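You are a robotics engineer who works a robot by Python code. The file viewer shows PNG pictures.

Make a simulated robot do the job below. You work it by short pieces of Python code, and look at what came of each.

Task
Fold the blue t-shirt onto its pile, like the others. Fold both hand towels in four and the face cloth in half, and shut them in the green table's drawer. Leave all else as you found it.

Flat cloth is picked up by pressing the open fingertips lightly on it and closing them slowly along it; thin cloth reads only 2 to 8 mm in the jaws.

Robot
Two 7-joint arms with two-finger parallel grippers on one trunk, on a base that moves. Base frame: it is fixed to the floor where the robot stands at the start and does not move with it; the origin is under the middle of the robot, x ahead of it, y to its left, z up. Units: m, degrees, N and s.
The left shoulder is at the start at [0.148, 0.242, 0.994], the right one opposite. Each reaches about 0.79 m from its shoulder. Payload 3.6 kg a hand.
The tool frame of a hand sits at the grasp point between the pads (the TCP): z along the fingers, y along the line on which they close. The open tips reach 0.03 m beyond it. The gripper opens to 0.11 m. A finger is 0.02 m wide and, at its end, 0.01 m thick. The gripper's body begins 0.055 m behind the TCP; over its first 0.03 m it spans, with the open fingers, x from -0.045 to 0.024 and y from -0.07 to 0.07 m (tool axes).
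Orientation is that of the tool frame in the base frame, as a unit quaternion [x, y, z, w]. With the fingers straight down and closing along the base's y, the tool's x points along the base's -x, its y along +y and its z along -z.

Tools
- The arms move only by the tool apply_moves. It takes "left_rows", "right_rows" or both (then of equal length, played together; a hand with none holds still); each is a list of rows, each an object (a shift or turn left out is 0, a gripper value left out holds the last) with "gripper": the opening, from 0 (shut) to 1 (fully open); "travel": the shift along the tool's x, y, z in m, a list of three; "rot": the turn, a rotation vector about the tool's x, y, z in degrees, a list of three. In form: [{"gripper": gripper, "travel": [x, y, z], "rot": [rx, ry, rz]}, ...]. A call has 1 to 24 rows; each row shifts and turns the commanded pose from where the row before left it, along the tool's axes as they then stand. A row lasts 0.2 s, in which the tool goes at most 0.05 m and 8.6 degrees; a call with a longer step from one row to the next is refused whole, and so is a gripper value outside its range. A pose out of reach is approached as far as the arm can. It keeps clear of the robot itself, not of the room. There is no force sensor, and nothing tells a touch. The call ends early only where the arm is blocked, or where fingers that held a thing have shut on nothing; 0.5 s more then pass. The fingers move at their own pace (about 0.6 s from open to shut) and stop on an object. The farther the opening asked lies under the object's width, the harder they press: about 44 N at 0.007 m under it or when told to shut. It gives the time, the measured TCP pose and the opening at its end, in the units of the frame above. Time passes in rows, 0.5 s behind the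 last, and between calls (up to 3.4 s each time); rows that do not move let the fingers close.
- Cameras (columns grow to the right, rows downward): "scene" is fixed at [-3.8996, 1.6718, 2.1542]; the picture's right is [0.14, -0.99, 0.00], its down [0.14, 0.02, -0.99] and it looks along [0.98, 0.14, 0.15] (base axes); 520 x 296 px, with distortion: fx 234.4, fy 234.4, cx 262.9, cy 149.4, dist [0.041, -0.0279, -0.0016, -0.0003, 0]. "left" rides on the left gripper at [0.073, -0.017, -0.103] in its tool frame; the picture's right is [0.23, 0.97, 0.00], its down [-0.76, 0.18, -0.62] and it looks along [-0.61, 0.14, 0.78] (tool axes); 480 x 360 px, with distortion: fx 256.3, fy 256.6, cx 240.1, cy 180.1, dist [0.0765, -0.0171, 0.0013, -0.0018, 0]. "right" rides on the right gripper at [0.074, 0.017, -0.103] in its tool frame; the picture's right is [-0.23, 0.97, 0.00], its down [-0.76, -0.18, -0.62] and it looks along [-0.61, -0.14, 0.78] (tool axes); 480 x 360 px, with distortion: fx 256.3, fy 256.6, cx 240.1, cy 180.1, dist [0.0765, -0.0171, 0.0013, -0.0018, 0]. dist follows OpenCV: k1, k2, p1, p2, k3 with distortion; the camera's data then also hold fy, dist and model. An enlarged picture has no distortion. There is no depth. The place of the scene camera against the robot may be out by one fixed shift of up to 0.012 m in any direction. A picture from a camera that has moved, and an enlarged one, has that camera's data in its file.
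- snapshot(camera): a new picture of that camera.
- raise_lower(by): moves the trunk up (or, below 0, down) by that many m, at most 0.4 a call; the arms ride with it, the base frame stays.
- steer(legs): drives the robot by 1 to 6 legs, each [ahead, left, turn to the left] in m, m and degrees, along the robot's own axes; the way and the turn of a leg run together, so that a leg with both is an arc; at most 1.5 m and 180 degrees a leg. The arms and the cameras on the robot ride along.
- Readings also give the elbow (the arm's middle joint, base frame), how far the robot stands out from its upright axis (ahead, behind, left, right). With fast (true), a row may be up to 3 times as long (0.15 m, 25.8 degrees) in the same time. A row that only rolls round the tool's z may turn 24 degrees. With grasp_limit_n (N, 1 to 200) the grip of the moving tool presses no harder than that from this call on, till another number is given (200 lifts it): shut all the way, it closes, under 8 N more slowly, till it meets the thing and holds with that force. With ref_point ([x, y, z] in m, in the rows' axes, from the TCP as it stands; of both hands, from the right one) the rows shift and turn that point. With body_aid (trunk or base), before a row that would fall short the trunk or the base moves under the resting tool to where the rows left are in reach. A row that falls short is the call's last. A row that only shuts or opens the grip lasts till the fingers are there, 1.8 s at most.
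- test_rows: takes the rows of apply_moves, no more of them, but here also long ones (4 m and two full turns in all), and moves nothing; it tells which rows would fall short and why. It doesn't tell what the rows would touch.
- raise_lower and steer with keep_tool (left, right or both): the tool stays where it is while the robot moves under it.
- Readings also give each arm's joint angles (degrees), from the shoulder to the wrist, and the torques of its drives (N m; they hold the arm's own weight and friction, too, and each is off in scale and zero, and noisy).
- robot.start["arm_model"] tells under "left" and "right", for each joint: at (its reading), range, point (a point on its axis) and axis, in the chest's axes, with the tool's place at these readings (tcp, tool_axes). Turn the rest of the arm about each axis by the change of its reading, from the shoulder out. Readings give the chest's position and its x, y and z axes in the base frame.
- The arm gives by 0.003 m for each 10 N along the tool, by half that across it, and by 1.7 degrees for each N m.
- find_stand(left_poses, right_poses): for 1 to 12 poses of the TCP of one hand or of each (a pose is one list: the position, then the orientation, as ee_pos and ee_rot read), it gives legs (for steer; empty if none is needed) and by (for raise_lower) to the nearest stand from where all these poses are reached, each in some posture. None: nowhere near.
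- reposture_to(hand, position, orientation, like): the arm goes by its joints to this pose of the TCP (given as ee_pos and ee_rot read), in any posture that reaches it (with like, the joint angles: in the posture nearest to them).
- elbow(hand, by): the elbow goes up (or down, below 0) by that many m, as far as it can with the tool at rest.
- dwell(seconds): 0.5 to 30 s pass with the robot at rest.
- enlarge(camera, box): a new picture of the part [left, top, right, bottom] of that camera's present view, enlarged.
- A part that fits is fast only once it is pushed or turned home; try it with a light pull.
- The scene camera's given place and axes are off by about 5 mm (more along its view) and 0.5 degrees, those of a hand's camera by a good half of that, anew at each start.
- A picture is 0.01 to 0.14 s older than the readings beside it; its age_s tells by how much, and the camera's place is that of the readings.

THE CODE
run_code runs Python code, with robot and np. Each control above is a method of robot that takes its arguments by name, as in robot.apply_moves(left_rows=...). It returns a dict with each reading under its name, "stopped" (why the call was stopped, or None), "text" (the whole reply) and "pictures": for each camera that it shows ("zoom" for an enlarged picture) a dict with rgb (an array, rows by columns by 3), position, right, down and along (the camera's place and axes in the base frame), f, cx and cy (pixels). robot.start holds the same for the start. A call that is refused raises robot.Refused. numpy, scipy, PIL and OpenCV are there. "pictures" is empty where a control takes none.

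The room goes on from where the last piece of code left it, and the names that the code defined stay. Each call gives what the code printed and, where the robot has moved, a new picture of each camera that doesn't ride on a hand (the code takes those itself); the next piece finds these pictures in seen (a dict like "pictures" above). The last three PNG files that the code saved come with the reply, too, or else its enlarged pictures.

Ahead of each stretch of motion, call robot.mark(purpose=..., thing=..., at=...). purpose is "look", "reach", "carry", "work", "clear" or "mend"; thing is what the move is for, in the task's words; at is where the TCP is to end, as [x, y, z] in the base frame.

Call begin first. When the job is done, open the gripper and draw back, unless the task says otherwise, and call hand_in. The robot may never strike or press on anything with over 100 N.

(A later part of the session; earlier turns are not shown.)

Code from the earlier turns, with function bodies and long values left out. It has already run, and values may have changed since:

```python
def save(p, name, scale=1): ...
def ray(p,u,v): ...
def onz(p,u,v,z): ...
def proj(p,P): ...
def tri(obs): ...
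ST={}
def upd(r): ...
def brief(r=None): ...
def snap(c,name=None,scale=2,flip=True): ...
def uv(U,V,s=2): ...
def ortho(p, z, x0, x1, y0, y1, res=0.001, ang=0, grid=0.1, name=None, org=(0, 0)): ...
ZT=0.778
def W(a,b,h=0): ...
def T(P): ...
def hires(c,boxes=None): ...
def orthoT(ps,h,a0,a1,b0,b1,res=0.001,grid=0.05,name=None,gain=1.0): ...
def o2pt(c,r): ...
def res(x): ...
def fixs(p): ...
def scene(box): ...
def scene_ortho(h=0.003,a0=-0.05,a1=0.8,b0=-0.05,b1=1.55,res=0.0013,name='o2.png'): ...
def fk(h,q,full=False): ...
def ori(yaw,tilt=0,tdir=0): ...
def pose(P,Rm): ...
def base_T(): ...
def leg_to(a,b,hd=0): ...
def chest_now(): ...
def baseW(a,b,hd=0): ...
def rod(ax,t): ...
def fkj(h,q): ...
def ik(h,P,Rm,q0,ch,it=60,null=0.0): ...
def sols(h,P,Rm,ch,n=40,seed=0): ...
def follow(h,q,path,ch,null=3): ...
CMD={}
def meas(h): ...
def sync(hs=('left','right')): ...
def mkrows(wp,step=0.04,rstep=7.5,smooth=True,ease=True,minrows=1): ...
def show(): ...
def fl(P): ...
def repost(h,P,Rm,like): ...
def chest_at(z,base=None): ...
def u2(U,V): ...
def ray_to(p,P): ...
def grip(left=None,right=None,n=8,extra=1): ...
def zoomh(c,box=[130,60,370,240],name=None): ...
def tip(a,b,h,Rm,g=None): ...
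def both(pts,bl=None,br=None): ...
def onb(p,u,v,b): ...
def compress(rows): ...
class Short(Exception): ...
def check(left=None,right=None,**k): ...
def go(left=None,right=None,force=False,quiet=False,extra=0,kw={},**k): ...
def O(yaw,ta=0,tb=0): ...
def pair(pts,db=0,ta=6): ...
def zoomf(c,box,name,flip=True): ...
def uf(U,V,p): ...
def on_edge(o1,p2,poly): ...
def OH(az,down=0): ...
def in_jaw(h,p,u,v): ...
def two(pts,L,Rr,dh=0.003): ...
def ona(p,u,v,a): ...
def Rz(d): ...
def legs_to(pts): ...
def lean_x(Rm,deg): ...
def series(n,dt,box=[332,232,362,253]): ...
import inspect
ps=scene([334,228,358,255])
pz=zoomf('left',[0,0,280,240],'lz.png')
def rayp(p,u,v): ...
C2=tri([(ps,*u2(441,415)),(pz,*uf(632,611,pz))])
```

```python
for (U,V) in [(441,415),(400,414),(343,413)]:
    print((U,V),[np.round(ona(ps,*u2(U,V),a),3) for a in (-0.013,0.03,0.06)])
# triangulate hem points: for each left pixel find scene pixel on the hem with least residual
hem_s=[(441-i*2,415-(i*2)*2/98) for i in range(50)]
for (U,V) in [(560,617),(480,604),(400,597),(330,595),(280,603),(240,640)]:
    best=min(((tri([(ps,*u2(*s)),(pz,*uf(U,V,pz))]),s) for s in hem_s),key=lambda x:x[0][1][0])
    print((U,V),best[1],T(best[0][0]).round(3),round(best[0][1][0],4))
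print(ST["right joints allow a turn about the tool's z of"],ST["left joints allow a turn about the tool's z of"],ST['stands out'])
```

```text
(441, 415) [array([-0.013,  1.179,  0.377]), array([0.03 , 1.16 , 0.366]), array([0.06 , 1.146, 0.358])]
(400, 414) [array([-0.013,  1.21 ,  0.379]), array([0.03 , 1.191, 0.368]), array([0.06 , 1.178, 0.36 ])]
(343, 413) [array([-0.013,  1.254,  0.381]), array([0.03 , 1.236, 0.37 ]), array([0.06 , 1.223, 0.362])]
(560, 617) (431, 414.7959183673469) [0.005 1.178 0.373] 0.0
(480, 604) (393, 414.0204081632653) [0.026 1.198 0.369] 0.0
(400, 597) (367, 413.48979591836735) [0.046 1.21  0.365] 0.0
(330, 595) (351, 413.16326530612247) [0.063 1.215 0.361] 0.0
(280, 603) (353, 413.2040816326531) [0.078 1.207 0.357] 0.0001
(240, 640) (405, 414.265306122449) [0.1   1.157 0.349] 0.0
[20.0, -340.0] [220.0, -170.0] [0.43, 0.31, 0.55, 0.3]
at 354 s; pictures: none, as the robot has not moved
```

```python
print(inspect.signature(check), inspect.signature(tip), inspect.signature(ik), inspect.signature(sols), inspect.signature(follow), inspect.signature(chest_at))
for (a,b,yaw) in [(0.17,1.10,25),(0.17,1.10,10),(0.2,1.05,25),(0.2,1.05,10),(0.17,1.0,10),(0.17,1.0,0),(0.22,1.1,25),(0.22,1.1,10)]:
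    for ta in (10,25):
        try:
            r=check(right=[tip(a,b,0.83,O(yaw,ta),None)])
            print(a,b,yaw,ta,str(r)[:200])
        except Exception as e: print(a,b,yaw,ta,'ERR',str(e)[:200])
```

```text
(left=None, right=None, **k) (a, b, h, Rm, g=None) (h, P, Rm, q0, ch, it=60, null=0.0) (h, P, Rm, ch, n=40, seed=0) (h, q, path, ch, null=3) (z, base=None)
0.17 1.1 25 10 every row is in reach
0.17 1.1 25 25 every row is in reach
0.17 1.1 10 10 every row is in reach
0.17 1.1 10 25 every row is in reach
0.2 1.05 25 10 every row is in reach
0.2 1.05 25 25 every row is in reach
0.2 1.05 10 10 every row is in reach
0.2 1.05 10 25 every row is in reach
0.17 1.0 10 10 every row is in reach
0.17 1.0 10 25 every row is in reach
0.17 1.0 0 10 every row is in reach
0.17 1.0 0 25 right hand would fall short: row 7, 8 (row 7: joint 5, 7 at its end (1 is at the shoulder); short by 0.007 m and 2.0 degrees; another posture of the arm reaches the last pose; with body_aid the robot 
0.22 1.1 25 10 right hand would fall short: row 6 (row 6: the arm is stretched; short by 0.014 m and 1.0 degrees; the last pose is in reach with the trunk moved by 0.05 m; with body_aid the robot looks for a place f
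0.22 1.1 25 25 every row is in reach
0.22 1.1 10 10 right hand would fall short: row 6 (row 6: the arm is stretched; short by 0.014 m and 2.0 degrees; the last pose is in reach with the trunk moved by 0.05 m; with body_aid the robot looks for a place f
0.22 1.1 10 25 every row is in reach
at 354 s; pictures: scene
```

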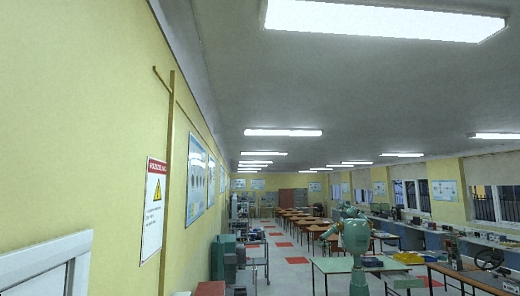

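```python
def c2pred(a,b,yaw,h=0.83):
    d=np.radians(yaw-45); o=np.array([-0.043,0.039]); Rm=np.array([[np.cos(d),-np.sin(d)],[np.sin(d),np.cos(d)]])
    q=np.array([a,b])+Rm@o
    return np.array([q[0],q[1],h-0.452]),207+(yaw-45)
for (a,b,yaw,ta) in [(0.17,1.10,10,15),(0.17,1.10,0,15),(0.17,1.10,-10,15),(0.17,1.15,0,15),(0.17,1.15,-10,15),(0.17,1.1,-10,30),(0.17,1.1,-20,30),(0.17,1.1,-10,0),(0.14,1.12,0,15)]:
    c,az=c2pred(a,b,yaw)
    r=check(right=[tip(a,b,0.83,O(yaw,ta),None)])
    d=np.array([np.cos(np.radians(az-5)),np.sin(np.radians(az-5))])
    pre=c[:2]+d*0.04; g=c[:2]-d*0.035
    r2=check(left=[tip(pre[0],pre[1],c[2]+0.02,OH(az-5,5),0.5),tip(g[0],g[1],c[2]+0.02,OH(az-5,5),0.5)])
    print(a,b,yaw,ta,c.round(3),az,'|',str(r)[:130],'|',str(r2)[:160])
```

```text
0.17 1.1 10 15 [0.157 1.157 0.378] 172 | every row is in reach | every row is in reach
0.17 1.1 0 15 [0.167 1.158 0.378] 162 | every row is in reach | every row is in reach
0.17 1.1 -10 15 [0.177 1.158 0.378] 152 | right hand would fall short: row 8, 9 (row 8: joint 5, 7 at its end (1 is at the shoulder); short by 0.017 m and 7.0 degrees; anot | every row is in reach
0.17 1.15 0 15 [0.167 1.208 0.378] 162 | every row is in reach | every row is in reach
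0.17 1.15 -10 15 [0.177 1.208 0.378] 152 | right hand would fall short: row 7, 8, 9 (row 7: joint 5, 7 at its end (1 is at the shoulder); short by 0.005 m and 2.0 degrees; a | every row is in reach
0.17 1.1 -10 30 [0.177 1.158 0.378] 152 | right hand would fall short: row 6, 7, 8, 9 (row 6: joint 5, 7 at its end (1 is at the shoulder); short by 0.016 m and 8.0 degrees | every row is in reach
0.17 1.1 -20 30 [0.187 1.155 0.378] 142 | right hand would fall short: row 6, 7, 8, 9, 10, 11 (row 6: joint 5, 7 at its end (1 is at the shoulder); short by 0.01 m and 5.0  | every row is in reach
0.17 1.1 -10 0 [0.177 1.158 0.378] 152 | every row is in reach | every row is in reach
0.14 1.12 0 15 [0.137 1.178 0.378] 162 | right hand would fall short: row 8 (row 8: joint 5, 7 at its end (1 is at the shoulder); short by 0.007 m and 4.0 degrees; another | every row is in reach
at 354 s; pictures: scene
```

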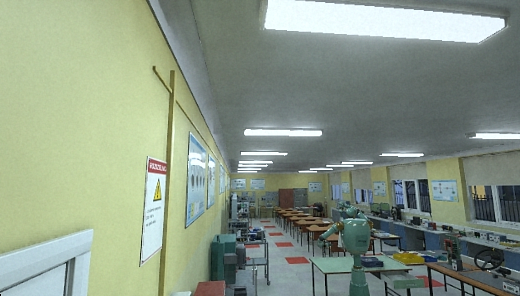

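```python
robot.mark(purpose='reach',thing='white hand towel',at=W(0.16,1.16,0.39).tolist())
c,az=c2pred(0.17,1.10,0)
d=np.array([np.cos(np.radians(158)),np.sin(np.radians(158))])
pre=c[:2]+d*0.07
go(left=[tip(pre[0],pre[1],0.395,OH(158,5),0.5)],right=[tip(0.17,1.10,0.83,O(0,10),None)],minrows=16,extra=6)
show()
pl=snap('left','l.png',flip=True)
ps=scene([334,228,358,255]); save(ps,'s.png',2)
pr=snap('right','r.png')
```

```text
left: T=[0.0736 1.1968 0.3972] cmd-meas=[ 0.9241 -1.4041  0.4147] mm, rot err 0.2 w=0.0549 q=[-16.1, 10.6, -23.1, 107.9, -30.6, -5.3, 36.4] tq=[4.45, -0.68, 0.0, 9.42]
 right: T=[0.1631 1.1022 0.859 ] cmd-meas=[ 1.736  -2.1782  0.5442] mm, rot err 0.2 w=0.0051 q=[118.0, -3.5, -74.6, 46.5, -146.1, 147.5, 173.5] tq=[15.51, 3.47, 6.52, -0.94]
 t 358.1 base [-0.3238  1.0974  0.3   ] chest 1.5314
 left: T=[0.0736 1.1968 0.3972] cmd-meas=[ 0.9241 -1.4041  0.4147] mm, rot err 0.2 w=0.0549 q=[-16.1, 10.6, -23.1, 107.9, -30.6, -5.3, 36.4] tq=[4.45, -0.68, 0.0, 9.42]
 right: T=[0.1631 1.1022 0.859 ] cmd-meas=[ 1.736  -2.1782  0.5442] mm, rot err 0.2 w=0.0051 q=[118.0, -3.5, -74.6, 46.5, -146.1, 147.5, 173.5] tq=[15.51, 3.47, 6.52, -0.94]
 t 358.1 base [-0.3238  1.0974  0.3   ] chest 1.5314
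pic 69 left [0.1961 1.0094 1.1113]
pic 70 right [0.3248 0.9354 1.7248]
at 359 s; pictures: scene, l.png, s.png, r.png
```

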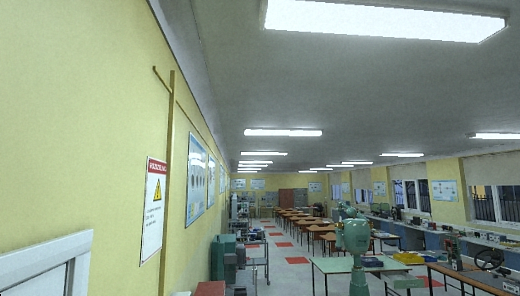

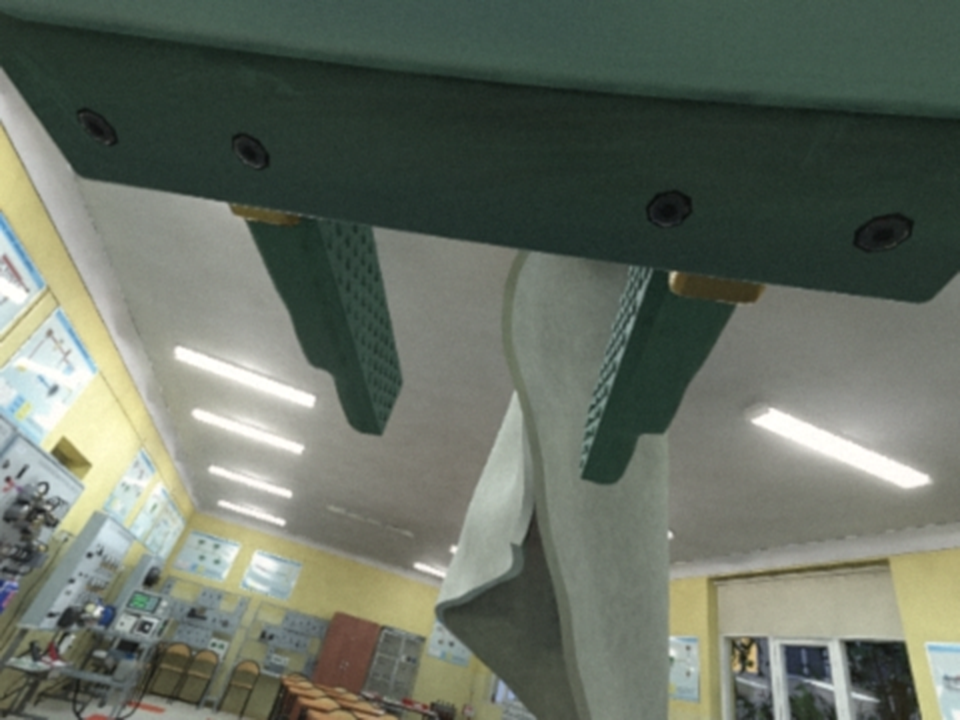

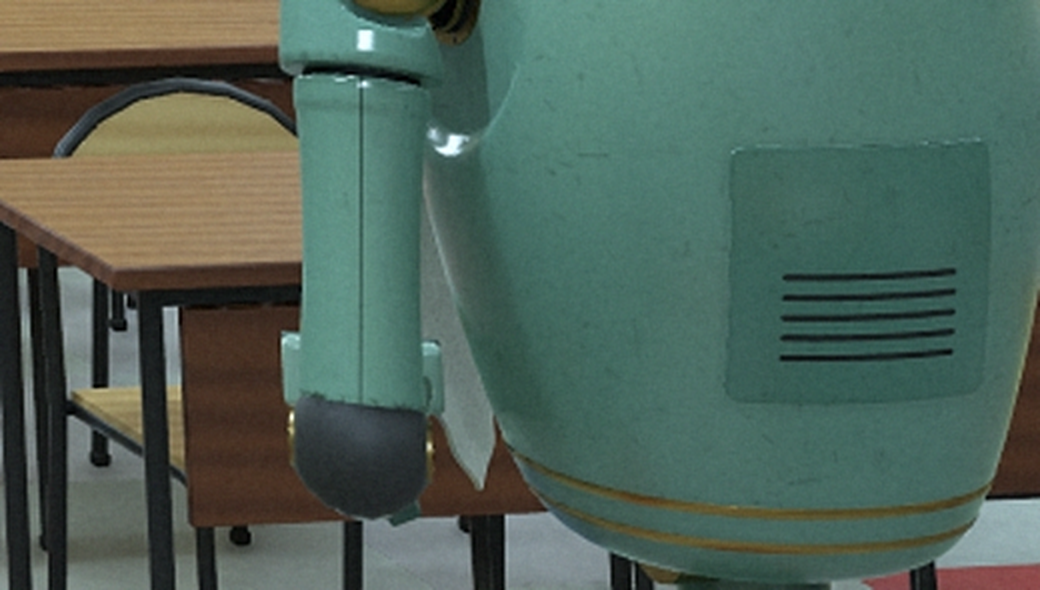

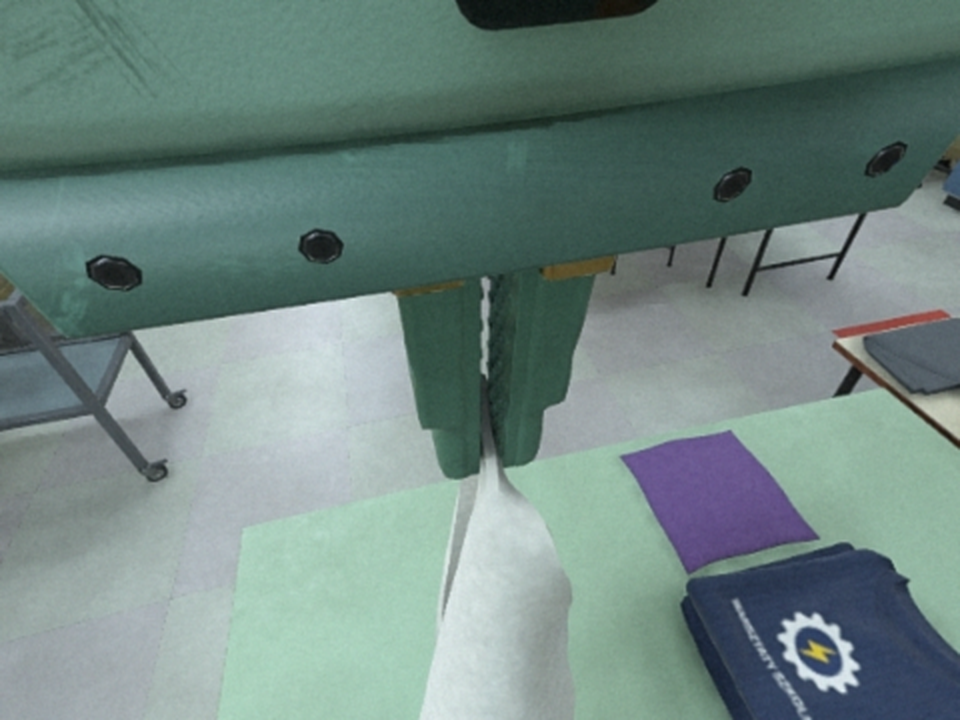

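```python
pz_old=pz
robot.dwell(seconds=1.0)
pz2=zoomf('left',[100,0,340,240],'lz.png')
pl=snap('left','l.png',flip=True)
print([ (k,np.round(v,3) if k!='rgb' else v.shape) for k,v in pz2.items() if k in('position','right','down','along','f','cx','cy','rgb')], pz2.keys())
```

```text
pic 71 left [0.1961 1.0095 1.1113]
[('position', array([0.196, 1.01 , 1.111])), ('right', array([ 0.114,  0.967, -0.228])), ('down', array([-0.526,  0.254,  0.812])), ('along', array([0.843, 0.028, 0.537])), ('f', np.float64(392.3)), ('cx', np.float64(268.8)), ('cy', np.float64(267.3)), ('rgb', (358, 480, 3))] dict_keys(['position', 'right', 'down', 'along', 'f', 'cx', 'cy', 'age_s', 'rgb'])
at 364 s; pictures: scene, lz.png, l.png
```

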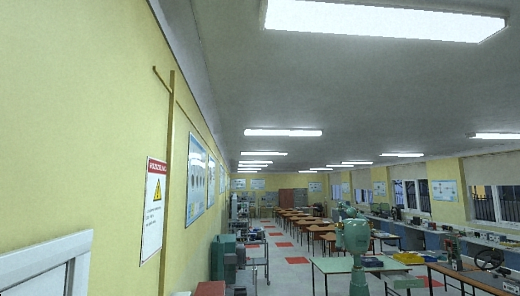

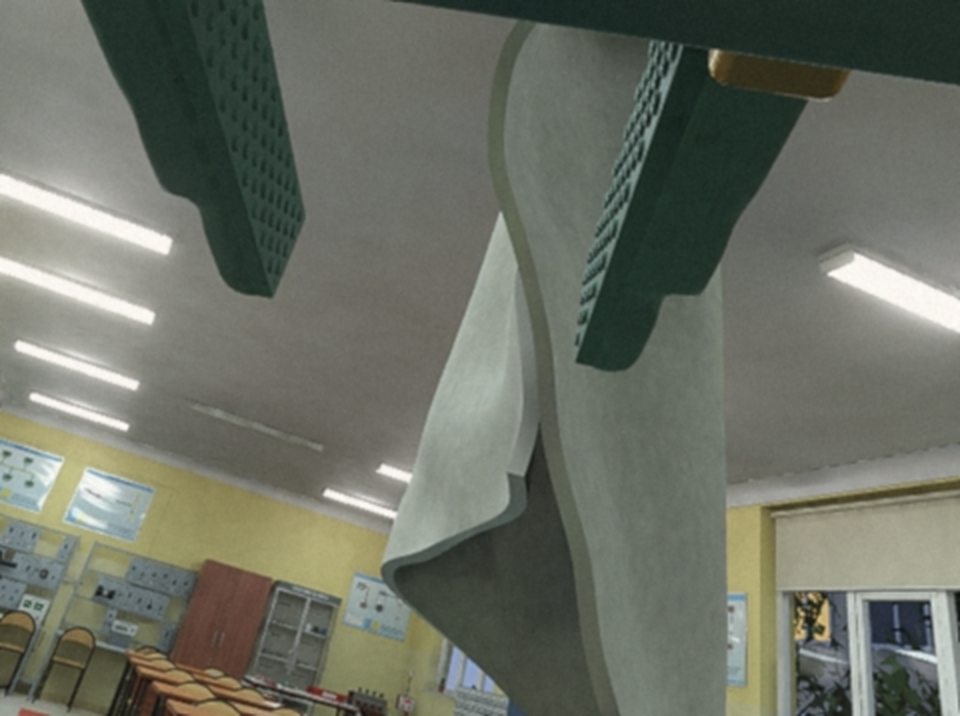

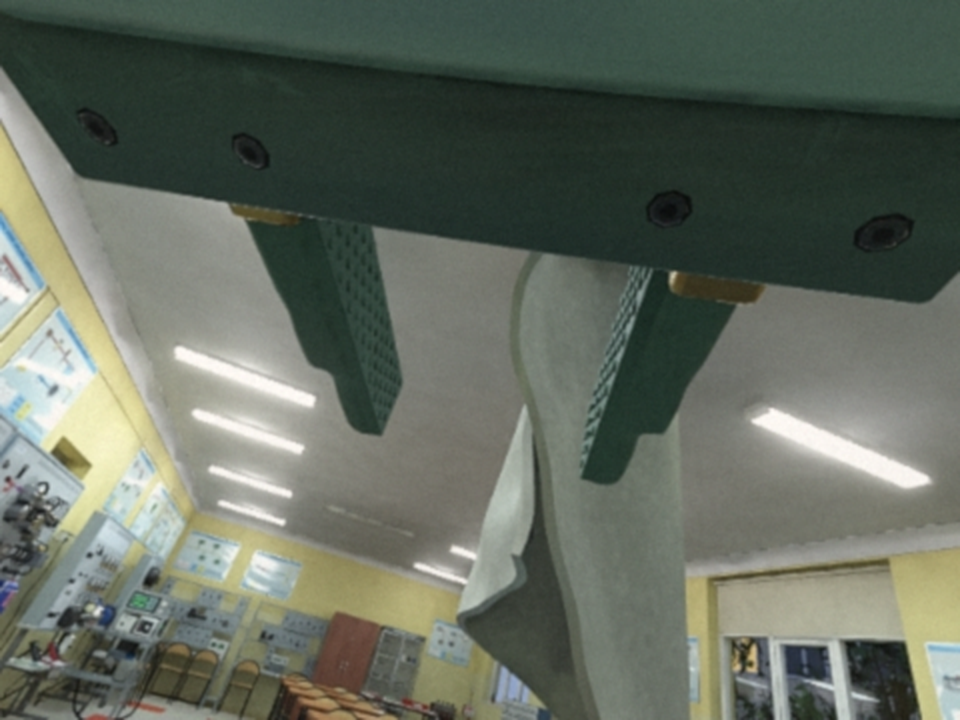

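```python
from scipy.spatial.transform import Rotation as Rr_
def moved_cam(p,P0,P1,deg):
    Rm=Rr_.from_euler('z',deg,degrees=True).as_matrix()
    q=dict(p); q['position']=Rm@(np.array(p['position'])-P0)+P1
    for k in('right','down','along'): q[k]=Rm@np.array(p[k])
    return q
P0=W(0.03,1.14,0.83); P1=W(0.17,1.10,0.83)
po=moved_cam(pz_old,P0,P1,-45)
X,res=tri([(po,*uf(632,611,po)),(pz2,*uf(518,475,pz2))]); print('C2',T(X).round(3),res)
def poly(pts,n=20):
    pts=np.array(pts,float); out=[]
    for i in range(len(pts)-1):
        for t in np.linspace(0,1,n,endpoint=False): out.append(pts[i]*(1-t)+pts[i+1]*t)
    return out
new_edge=poly([(528,20),(503,70),(497,150),(515,220),(538,300),(548,420),(575,530),(590,630),(607,716)])
for (U,V) in [(846,259),(810,325),(775,390),(730,470),(700,530),(665,590),(640,660),(612,716)]:
    best=min(((tri([(po,*uf(U,V,po)),(pz2,*uf(*s,pz2))]),s) for s in new_edge),key=lambda x:x[0][1][0])
    print('C1C3',(U,V),best[1].round(),T(best[0][0]).round(3),round(best[0][1][0],4))
hem=poly([(518,475),(518,505),(470,533),(420,558),(390,570),(400,595),(450,650),(510,705)])
for (U,V) in [(600,615),(560,617),(480,604),(400,597),(330,595),(280,603),(240,640)]:
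    best=min(((tri([(po,*uf(U,V,po)),(pz2,*uf(*s,pz2))]),s) for s in hem),key=lambda x:x[0][1][0])
    print('hem',(U,V),best[1].round(),T(best[0][0]).round(3),round(best[0][1][0],4))
for h in (0.372,0.378,0.384): print(T(onz(pz2,*uf(518,475,pz2),h+ZT)).round(3))
```

```text
C2 [0.144 1.141 0.382] [0.0003852886342063349, 0.00038528863420615565]
C1C3 (846, 259) [528.  20.] [0.111 1.188 0.497] 0.0157
C1C3 (810, 325) [528.  20.] [0.103 1.18  0.483] 0.0046
C1C3 (775, 390) [500. 106.] [0.113 1.175 0.459] 0.0
C1C3 (730, 470) [518. 232.] [0.121 1.162 0.431] 0.0002
C1C3 (700, 530) [540. 318.] [0.123 1.151 0.412] 0.0002
C1C3 (665, 590) [548. 420.] [0.13  1.142 0.392] 0.0001
C1C3 (640, 660) [574. 524.] [0.13  1.133 0.372] 0.0
C1C3 (612, 716) [588. 620.] [0.133 1.125 0.355] 0.0002
hem (600, 615) [518. 496.] [0.152 1.136 0.379] 0.0
hem (560, 617) [489. 522.] [0.169 1.136 0.375] 0.0
hem (480, 604) [442. 547.] [0.2   1.135 0.371] 0.0001
hem (400, 597) [390. 570.] [0.232 1.139 0.365] 0.0
hem (330, 595) [398. 591.] [0.247 1.13  0.361] 0.0
hem (280, 603) [418. 614.] [0.255 1.119 0.357] 0.0
hem (240, 640) [462. 661.] [0.254 1.1   0.347] 0.0
[0.107 1.158 0.372]
[0.129 1.148 0.378]
[0.151 1.138 0.384]
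at 364 s; pictures: none, as the robot has not moved
```

```python
def lpose(q,h,az,up,w):
    # q: centre of the inner finger's tip (a,b)
    n=np.array([np.cos(np.radians(az-90)),np.sin(np.radians(az-90))])
    c=np.array(q)+n*(w/2+0.005)
    return tip(c[0],c[1],h,OH(az,-up),w/0.11)
for up in (25,32,40):
    f=-np.array([np.cos(np.radians(155)),np.sin(np.radians(155))])
    q=np.array([0.172,1.117])
    print(up,check(left=[lpose(q-f*0.065,0.35,155,up,0.045),lpose(q,0.356,155,up,0.045),lpose(q,0.402,155,up,0.045)]))
robot.dwell(seconds=3)
from PIL import Image
ims=[]
for i in range(3):
    z=zoomf('left',[100,0,340,240],'tmp.png'); ims.append(z['rgb'][::-1,::-1][120:358,160:340])
    if i<2: robot.dwell(seconds=0.5)
Image.fromarray(np.hstack(ims)).resize((1080,476),Image.LANCZOS).save('strip.png')
```

```text
25 every row is in reach
32 left hand would fall short: row 7 (row 7: the arm is stretched; short by 0.02 m and 0.0 degrees; another posture of the arm reaches the last pose; with body_aid the robot looks for a place from which the rows are in reach)
40 left hand would fall short: row 8, 9 (row 8: the arm is stretched; short by 0.024 m and 2.0 degrees; the last pose is in reach with the trunk moved by -0.1 m; with body_aid the robot looks for a place from which the rows are in reach)
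at 371 s; pictures: scene, tmp.png, strip.png
```

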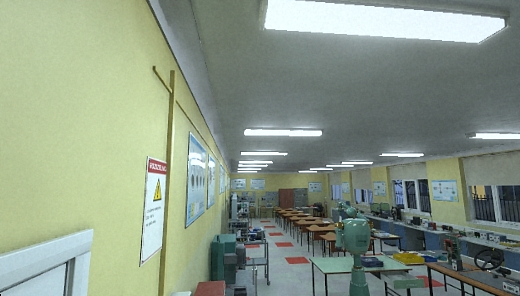

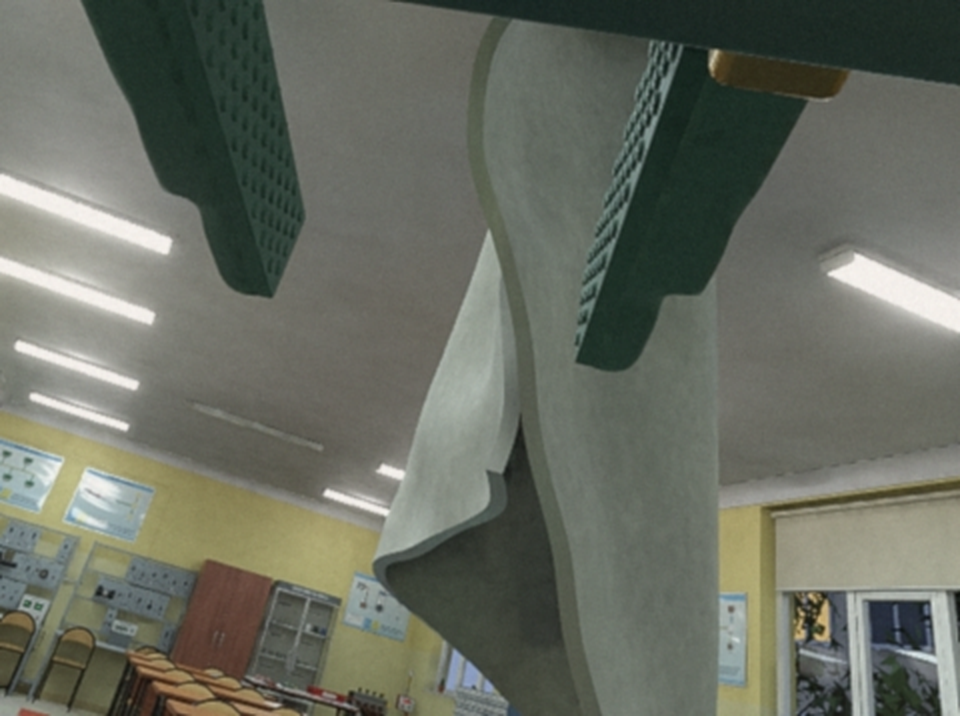

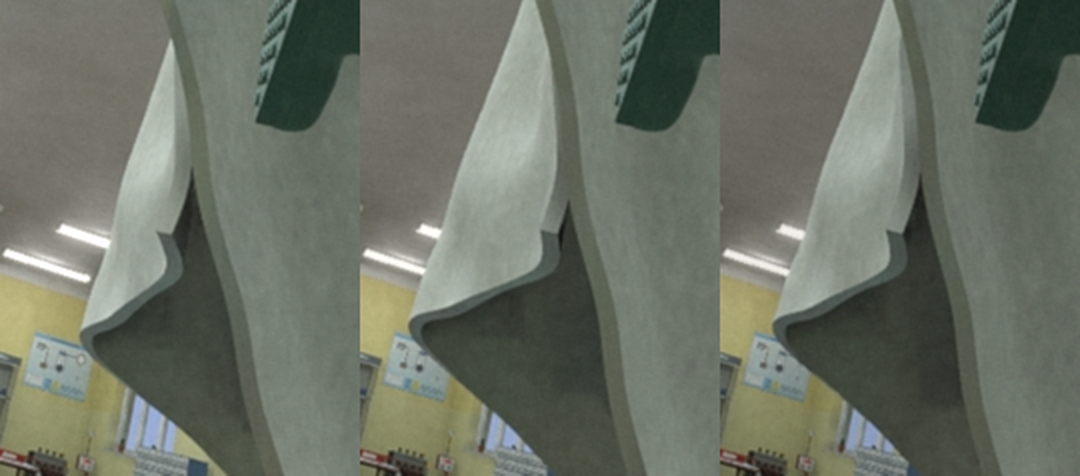

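```python
q=np.array([0.172,1.121]); f=-np.array([np.cos(np.radians(155)),np.sin(np.radians(155))])
go(left=[lpose(q-f*0.058,0.353,155,25,0.045)],minrows=6)
pz3=zoomf('left',[100,0,340,240],'lz.png')
pl=snap('left','l.png',flip=True)
```

```text
left: T=[0.1052 1.1827 0.3405] cmd-meas=[ 1.1686 -0.7941 -0.1785] mm, rot err 0.4 w=0.045 q=[1.3, -4.2, -11.7, 54.5, -35.4, 70.0, -9.0] tq=[7.96, -3.02, -1.22, 7.65]
 right: T=[0.1634 1.1017 0.8595] cmd-meas=[ 1.3494 -1.6678  0.0442] mm, rot err 0.2 w=0.0051 q=[118.2, -3.6, -74.7, 46.2, -146.1, 147.5, 173.3] tq=[14.82, 3.24, 6.12, -0.4]
 t 374.9 base [-0.3238  1.0974  0.3   ] chest 1.5311
pic 72 left [0.2764 1.0008 1.0087]
at 375 s; pictures: scene, lz.png, l.png
```

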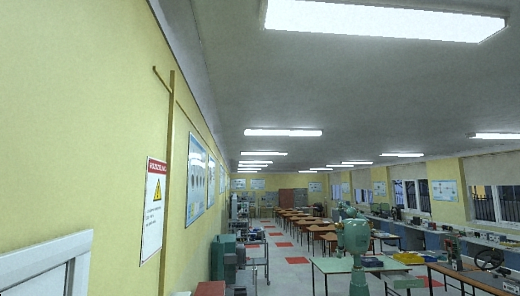

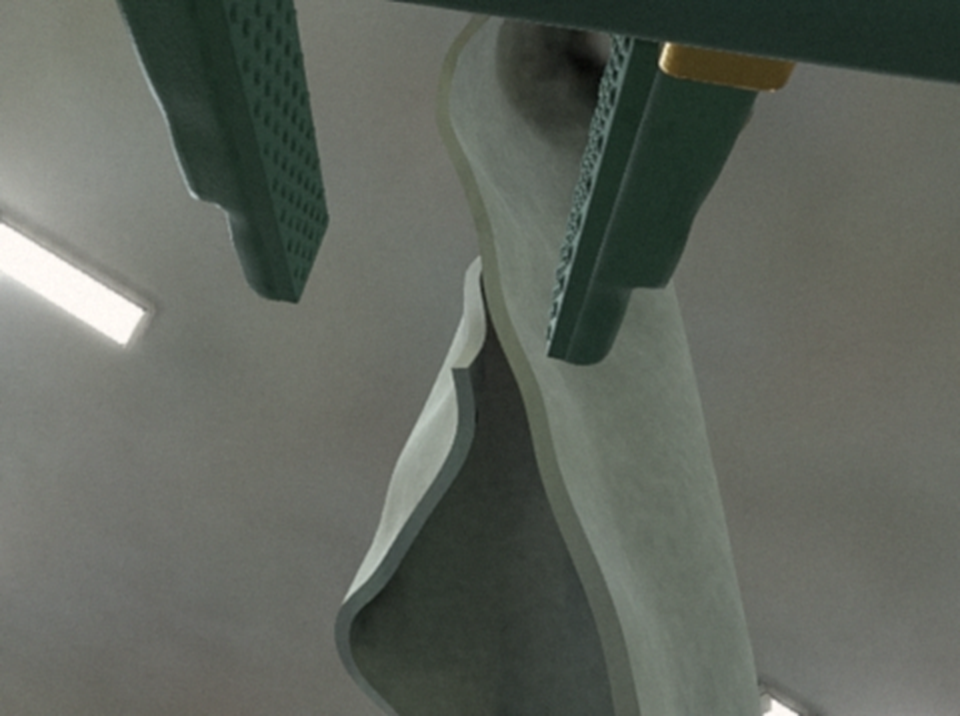

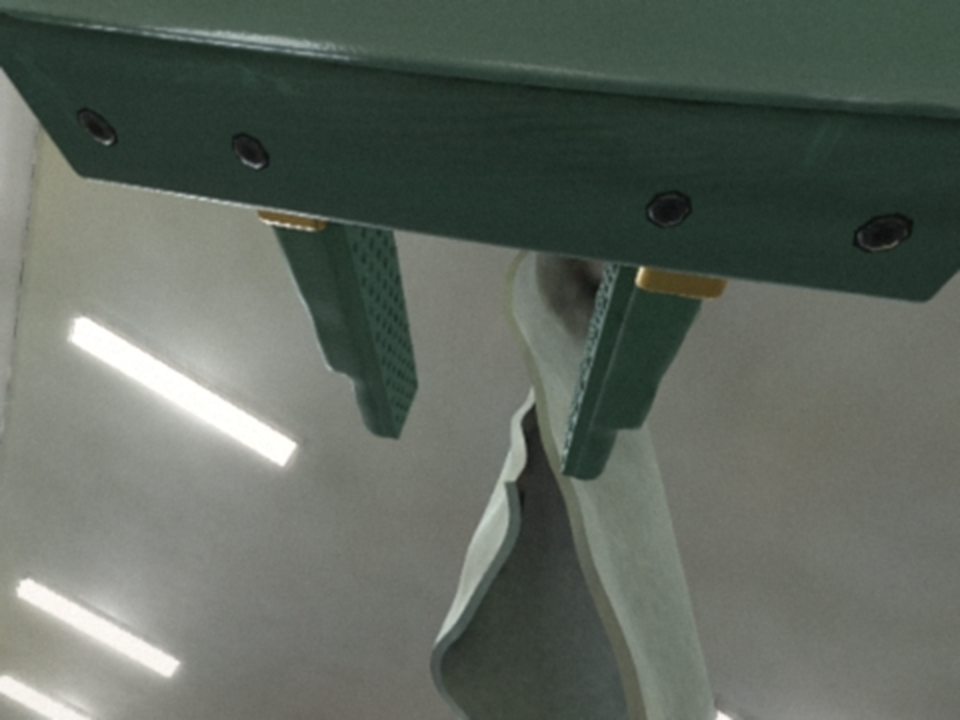

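```python
X,res=tri([(pz3,*uf(460,368,pz3)),(z,*uf(497,473,z))]); print('C2',T(X).round(3),res)
X,res=tri([(pz3,*uf(460,368,pz3)),(po,*uf(632,611,po))]); print('C2',T(X).round(3),res)
e3=poly([(487,20),(445,80),(447,140),(480,210),(495,310),(530,390),(555,490),(595,580),(620,660),(625,716)])
for (U,V) in [(775,390),(730,470),(700,530),(665,590),(640,660),(612,716)]:
    best=min(((tri([(po,*uf(U,V,po)),(pz3,*uf(*s,pz3))]),s) for s in e3),key=lambda x:x[0][1][0])
    print('C1C3',(U,V),best[1].round(),T(best[0][0]).round(3),round(best[0][1][0],4))
for s,h in [((460,368),0.382),((466,420),0.377),((440,480),0.373),((400,550),0.369),((345,615),0.365)]:
    print(s,T(onz(pz3,*uf(*s,pz3),h+ZT)).round(3))
print('finger',[T(onz(pz3,*uf(*s,pz3),0.344+ZT)).round(3) for s in [(548,355),(600,363)]])
```

```text
C2 [0.159 1.145 0.384] [0.004660987366489351, 0.004660987366489404]
C2 [0.158 1.151 0.38 ] [0.00048728292546541254, 0.00048728292546566804]
C1C3 (775, 390) [446. 104.] [0.132 1.185 0.451] 0.0001
C1C3 (730, 470) [464. 175.] [0.136 1.171 0.426] 0.0001
C1C3 (700, 530) [483. 230.] [0.138 1.161 0.408] 0.0
C1C3 (665, 590) [494. 300.] [0.143 1.152 0.389] 0.0002
C1C3 (640, 660) [521. 370.] [0.142 1.142 0.37 ] 0.0002
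C1C3 (612, 716) [545. 450.] [0.144 1.133 0.354] 0.0002
(460, 368) [0.16  1.15  0.382]
(466, 420) [0.168 1.142 0.377]
(440, 480) [0.186 1.138 0.373]
(400, 550) [0.21  1.134 0.369]
(345, 615) [0.239 1.135 0.365]
finger [array([0.117, 1.15 , 0.344]), array([0.113, 1.142, 0.344])]
at 375 s; pictures: none, as the robot has not moved
```

```python
go(left=[lpose((0.148,1.142),0.354,155,25,0.045),lpose((0.186,1.118),0.358,156,25,0.045),lpose((0.188,1.118),0.402,158,25,0.045)],minrows=10,step=0.015)
pz4=zoomf('left',[100,0,340,240],'lz.png')
```

```text
left: T=[0.1721 1.1549 0.3891] cmd-meas=[ 1.0345 -1.1971  0.2215] mm, rot err 0.3 w=0.045 q=[9.4, -4.6, -19.4, 56.3, -19.0, 56.5, -12.3] tq=[11.89, -4.08, -0.62, 8.72]
 right: T=[0.1638 1.1017 0.859 ] cmd-meas=[ 1.0341 -1.6911  0.5442] mm, rot err 0.2 w=0.0051 q=[118.2, -3.6, -74.7, 46.1, -146.1, 147.5, 173.2] tq=[15.11, 2.77, 6.42, -0.32]
 t 379.4 base [-0.3238  1.0974  0.3   ] chest 1.5309
at 379 s; pictures: scene, lz.png
```

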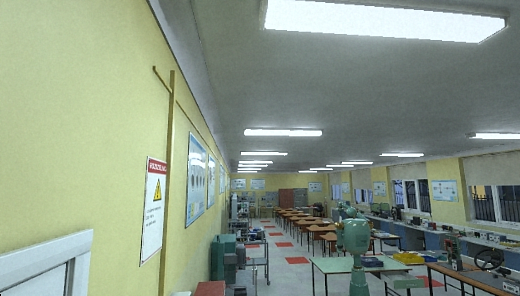

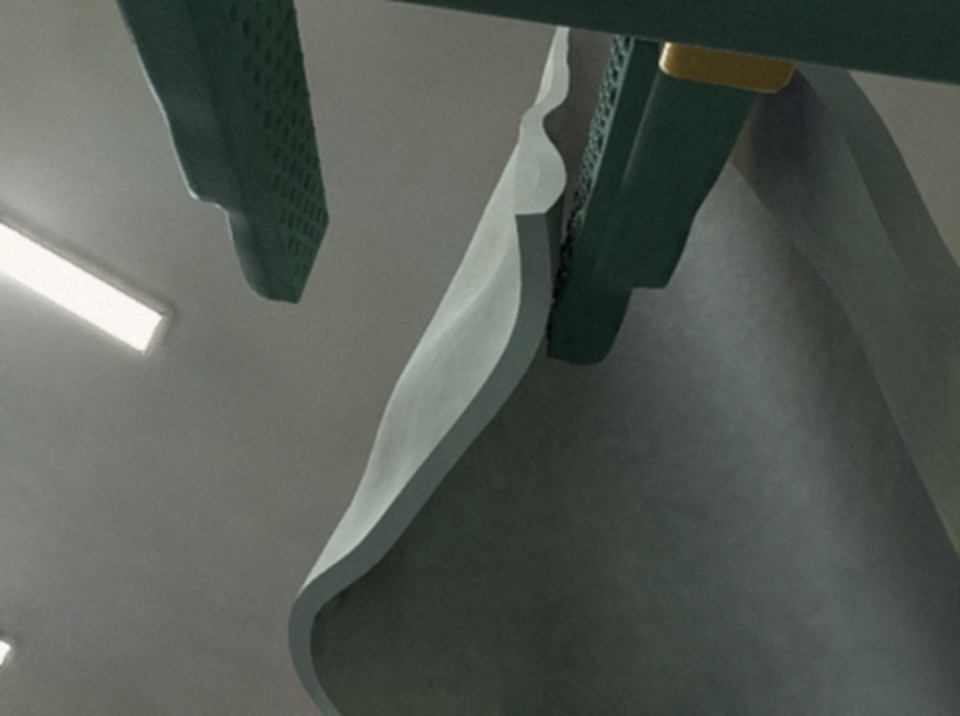

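```python
Pt=np.array(ST['left_ee_pos']); Rt_=Rr_.from_quat(ST['left_ee_rot'])
for h in (0.376,0.381,0.386):
    X=onz(pz4,*uf(530,213,pz4),h+ZT); print(h,T(X).round(3),Rt_.inv().apply(X-Pt).round(3))
for s,h in [((535,300),0.376),((500,390),0.373)]:
    X=onz(pz4,*uf(*s,pz4),h+ZT); print(h,T(X).round(3),Rt_.inv().apply(X-Pt).round(3))
```

```text
0.376 [0.155 1.143 0.376] [ 0.007 -0.017 -0.016]
0.381 [0.157 1.142 0.381] [ 0.004 -0.017 -0.011]
0.386 [0.16  1.141 0.386] [ 0.    -0.017 -0.007]
0.376 [0.167 1.135 0.376] [ 0.013 -0.02  -0.003]
0.373 [0.182 1.132 0.373] [ 0.022 -0.018  0.009]
at 379 s; pictures: none, as the robot has not moved
```

```python
Pc,Rc=CMD['left'][0],CMD['left'][1]
print(type(CMD['left']),len(CMD['left']))
Pn=np.array(Pc)+Rc.apply([-0.002,-0.015,-0.003])
go(left=[(Pn,None,0)],minrows=5,ease=False,extra=2)
pz5=zoomf('left',[100,0,340,240],'lz.png')
```

```text
<class 'tuple'> 2
 left: T=[0.1627 1.1419 0.3898] cmd-meas=[ 1.4856 -0.7723  0.0662] mm, rot err 0.3 w=0.0035 q=[8.5, -4.5, -22.5, 57.4, -14.9, 56.1, -15.8] tq=[12.23, -3.69, -0.77, 8.01]
 right: T=[0.1637 1.1019 0.859 ] cmd-meas=[ 1.0819 -1.9095  0.5442] mm, rot err 0.2 w=0.0051 q=[118.1, -3.5, -74.6, 46.4, -146.1, 147.5, 173.4] tq=[15.16, 3.78, 6.27, -0.87]
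 t 383.8 base [-0.3238  1.0974  0.3   ] chest 1.5317
at 384 s; pictures: scene, lz.png
```

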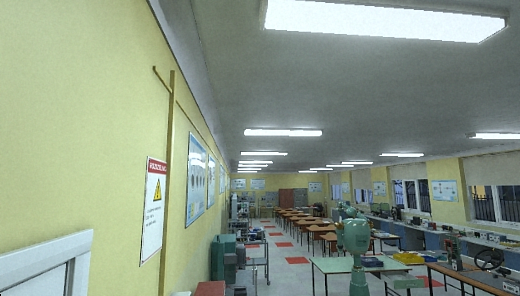

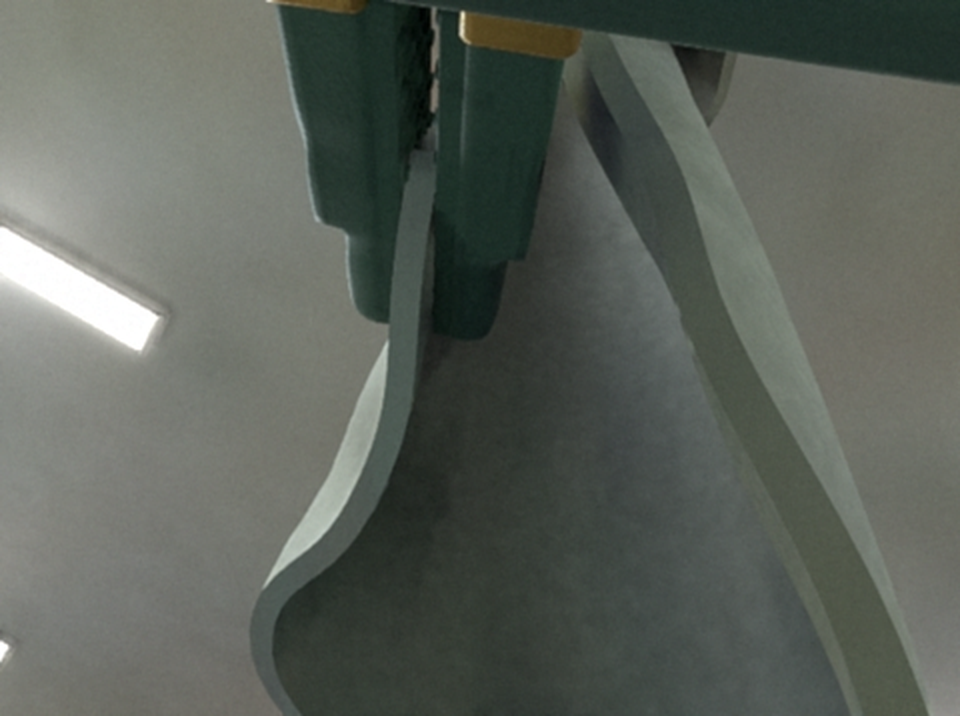

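```python
robot.mark(purpose='work',thing='white hand towel',at=W(0.06,1.37,0.70).tolist())
Lw=[tip(0.14,1.27,0.48,OH(118,5),None),tip(0.06,1.35,0.69,O(-90,10,-25),None)]
Rw=[tip(0.14,1.04,0.79,O(40,10,10),None),tip(0.06,0.94,0.69,O(90,10,40),None)]
print(check(left=Lw,right=Rw))
print(OH(90,65).as_quat().round(3),O(-90,0,-25).as_quat().round(3))
```

```text
every row is in reach
[ 0.6    0.77  -0.133  0.171] [ 0.6    0.77  -0.133  0.171]
at 384 s; pictures: scene
```

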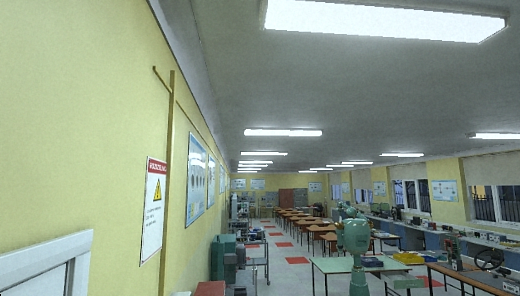

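```python
go(left=Lw,right=Rw,extra=2)
pl=snap('left','l.png'); pr=snap('right','r.png')
ps=scene([325,200,365,255]); save(ps,'s.png',2)
```

```text
left: T=[0.0538 1.3637 0.7167] cmd-meas=[ 1.0275 -1.1923  0.0762] mm, rot err 0.3 w=0.0034 q=[106.2, 71.2, -82.6, 117.1, -96.2, 98.3, 111.2] tq=[13.21, -2.76, 7.12, -2.6]
 right: T=[0.0532 0.9221 0.7129] cmd-meas=[ 1.5619 -1.1083 -0.2678] mm, rot err 0.3 w=0.0051 q=[61.4, 53.9, -32.0, 122.6, -111.5, 105.5, 124.7] tq=[11.39, 3.1, 7.87, 0.41]
 t 389.5 base [-0.3238  1.0974  0.3   ] chest 1.5317
pic 73 left [0.1854 1.2645 1.5525]
pic 74 right [0.3498 0.6154 1.5188]
at 391 s; pictures: scene, l.png, r.png, s.png
```

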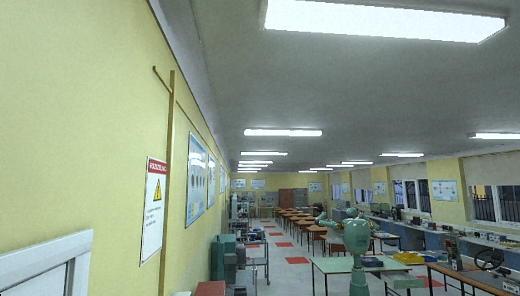

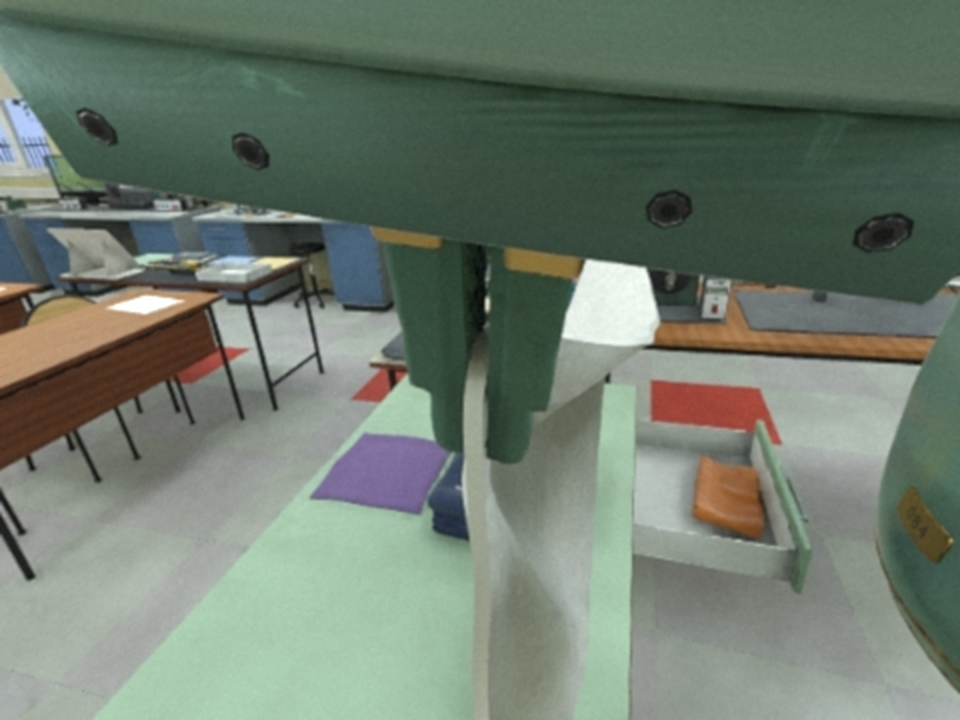

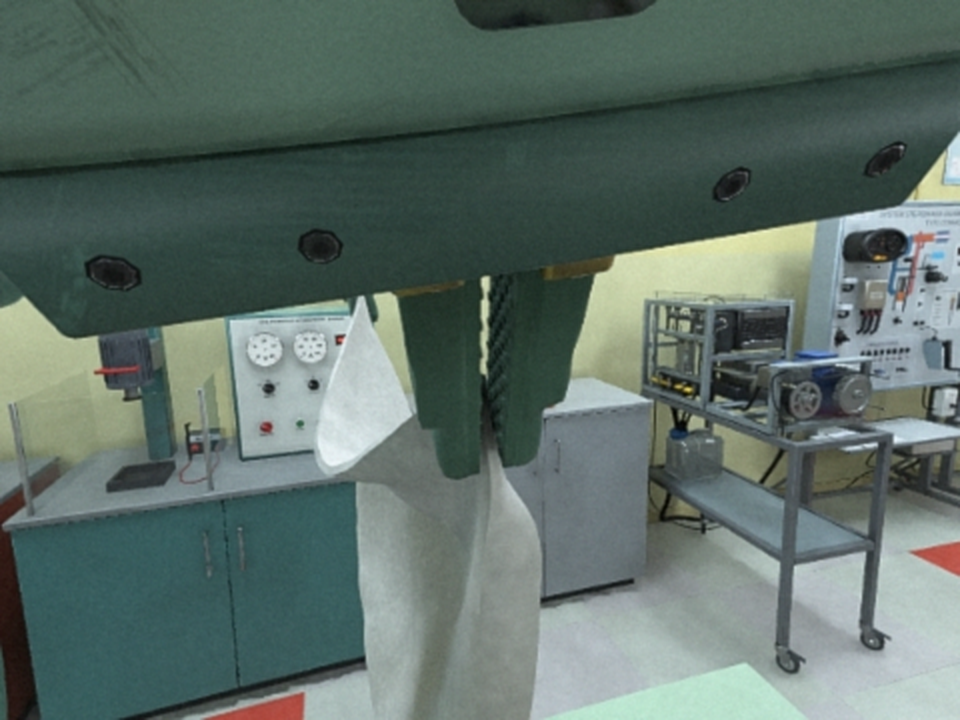

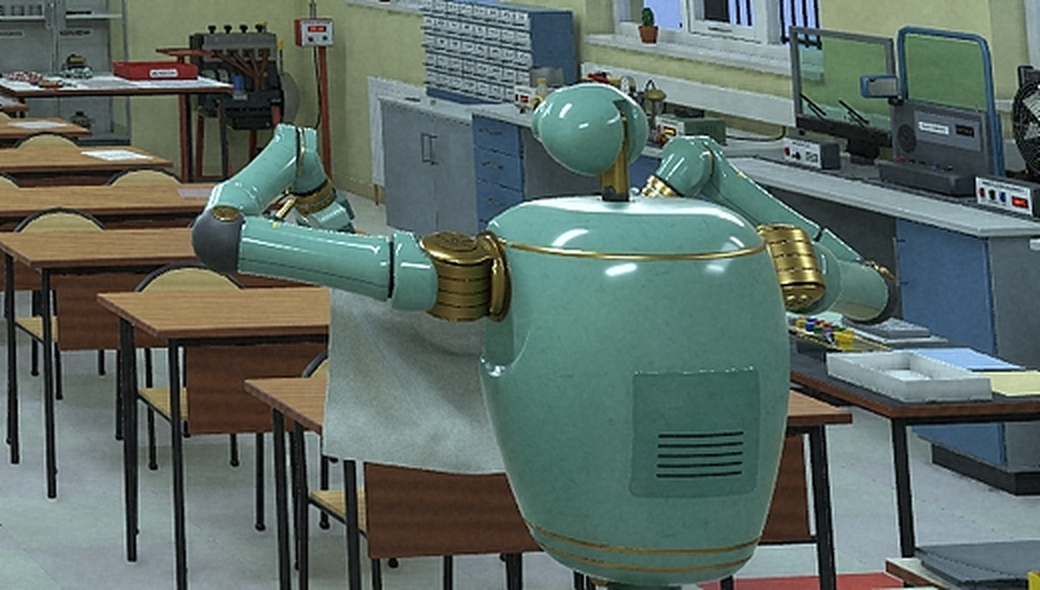

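```python
X,res=tri([(pl,*u2(657,330)),(pr,*u2(325,470))]); print(T(X).round(3),res)
A=T(np.array(ST['left_ee_pos'])); B=T(W(0.06,0.94,0.69)); Xt=T(X)
print(A,B,np.linalg.norm(A-B),np.linalg.norm(A-Xt)+np.linalg.norm(B-Xt))
print(np.round(ona(ps,*u2(324,458),0.06),3))
zoomh('right',[120,120,300,300],'rz.png'); zoomh('left',[200,100,380,280],'lz.png')
```

```text
[0.244 1.206 0.686] [0.06881214721569134, 0.06881214721569147]
[0.0538 1.3637 0.7167] [0.06 0.94 0.69] 0.4245645274303238 0.572040425165735
[0.06  1.409 0.434]
at 392 s; pictures: rz.png, lz.png
```

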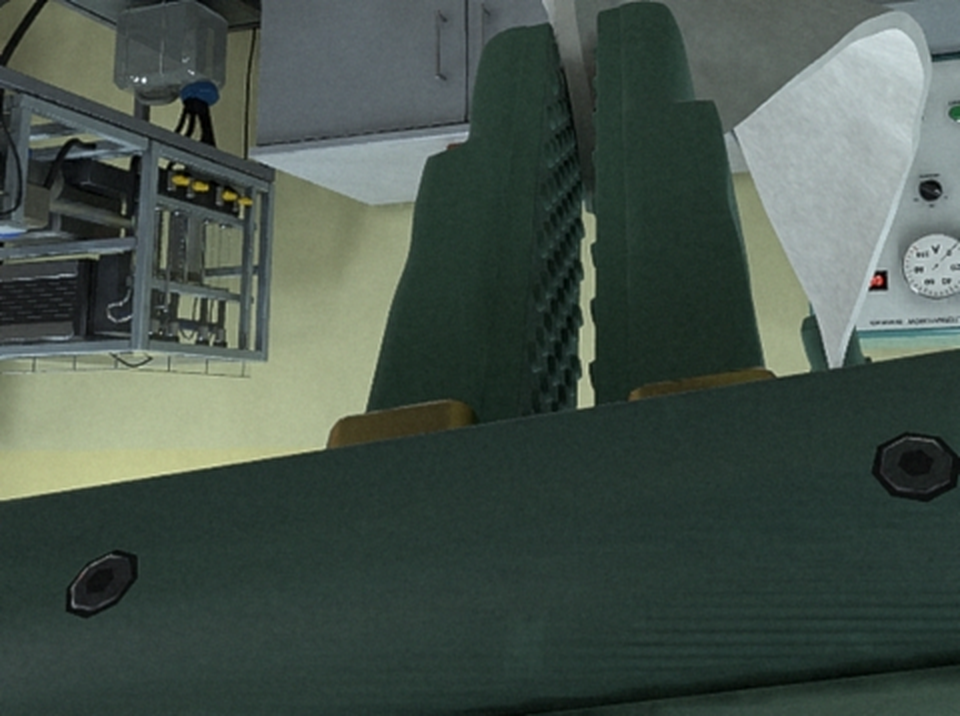

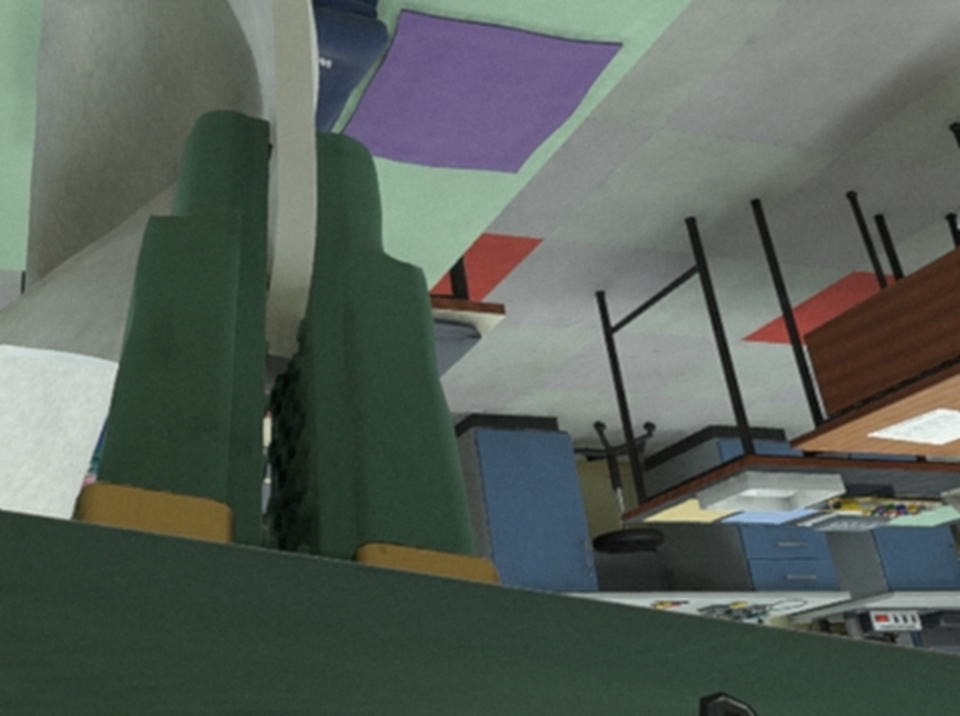

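```python
X,res=tri([(pl,*uf(657,330,pl)),(pr,*uf(322,465,pr))]); print(T(X).round(3),res)
Xt=T(X)
print(A,B,np.linalg.norm(A-B),np.linalg.norm(A-Xt)+np.linalg.norm(B-Xt))
```

```text
[0.005 1.097 0.627] [0.005521440277999529, 0.0055214402779995555]
[0.0538 1.3637 0.7167] [0.06 0.94 0.69] 0.4245645274303238 0.4632800329936
at 392 s; pictures: none, as the robot has not moved
```

```python
bL,bR=1.382,0.938
def both2(pts,tl=-25,tr=36,bl=None,br=None,dhr=0.0):
    bl=bL if bl is None else bl; br=bR if br is None else br
    return dict(left=[tip(a,bl,h,O(-90,t,tl),None) for a,h,t in pts],right=[tip(a,br,h+dhr,O(90,t,tr),None) for a,h,t in pts])
go(**both2([(0.06,0.69,10)],tr=40,dhr=0.01),minrows=4)
r=robot.raise_lower(by=-0.36); upd(r); sync(); show()
pl=snap('left','l.png'); pr=snap('right','r.png')
ps=scene([325,215,365,270]); save(ps,'s.png',2)
```

```text
left: T=[0.0537 1.3962 0.7158] cmd-meas=[ 1.0559 -1.6923  0.9762] mm, rot err 0.2 w=0.0034 q=[106.1, 75.0, -82.8, 114.7, -96.3, 101.2, 104.1] tq=[12.14, -2.46, 7.2, -2.64]
 right: T=[0.0534 0.9203 0.7226] cmd-meas=[ 1.3973 -1.313   0.0322] mm, rot err 0.3 w=0.0051 q=[63.1, 53.8, -31.9, 121.9, -110.9, 106.8, 124.5] tq=[11.48, 3.05, 7.54, -0.53]
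 t 393.5 base [-0.3238  1.0974  0.3   ] chest 1.5317
 left: T=[0.0542 1.396  0.357 ] cmd-meas=[0. 0. 0.] mm, rot err 0.0 w=0.0034 q=[85.8, 80.1, -45.9, 125.1, -100.0, 110.5, 106.5] tq=[10.78, 1.97, 5.97, -3.2]
 right: T=[0.0538 0.9208 0.3635] cmd-meas=[0. 0. 0.] mm, rot err 0.0 w=0.0051 q=[71.4, 61.1, -29.3, 132.9, -102.5, 101.3, 132.8] tq=[9.36, 4.53, 6.97, -1.28]
 t 398.3 base [-0.3238  1.0974  0.3   ] chest 1.1707
pic 75 left [0.1783 1.2965 1.1929]
pic 76 right [0.3519 0.614  1.1686]
at 399 s; pictures: scene, l.png, r.png, s.png
```

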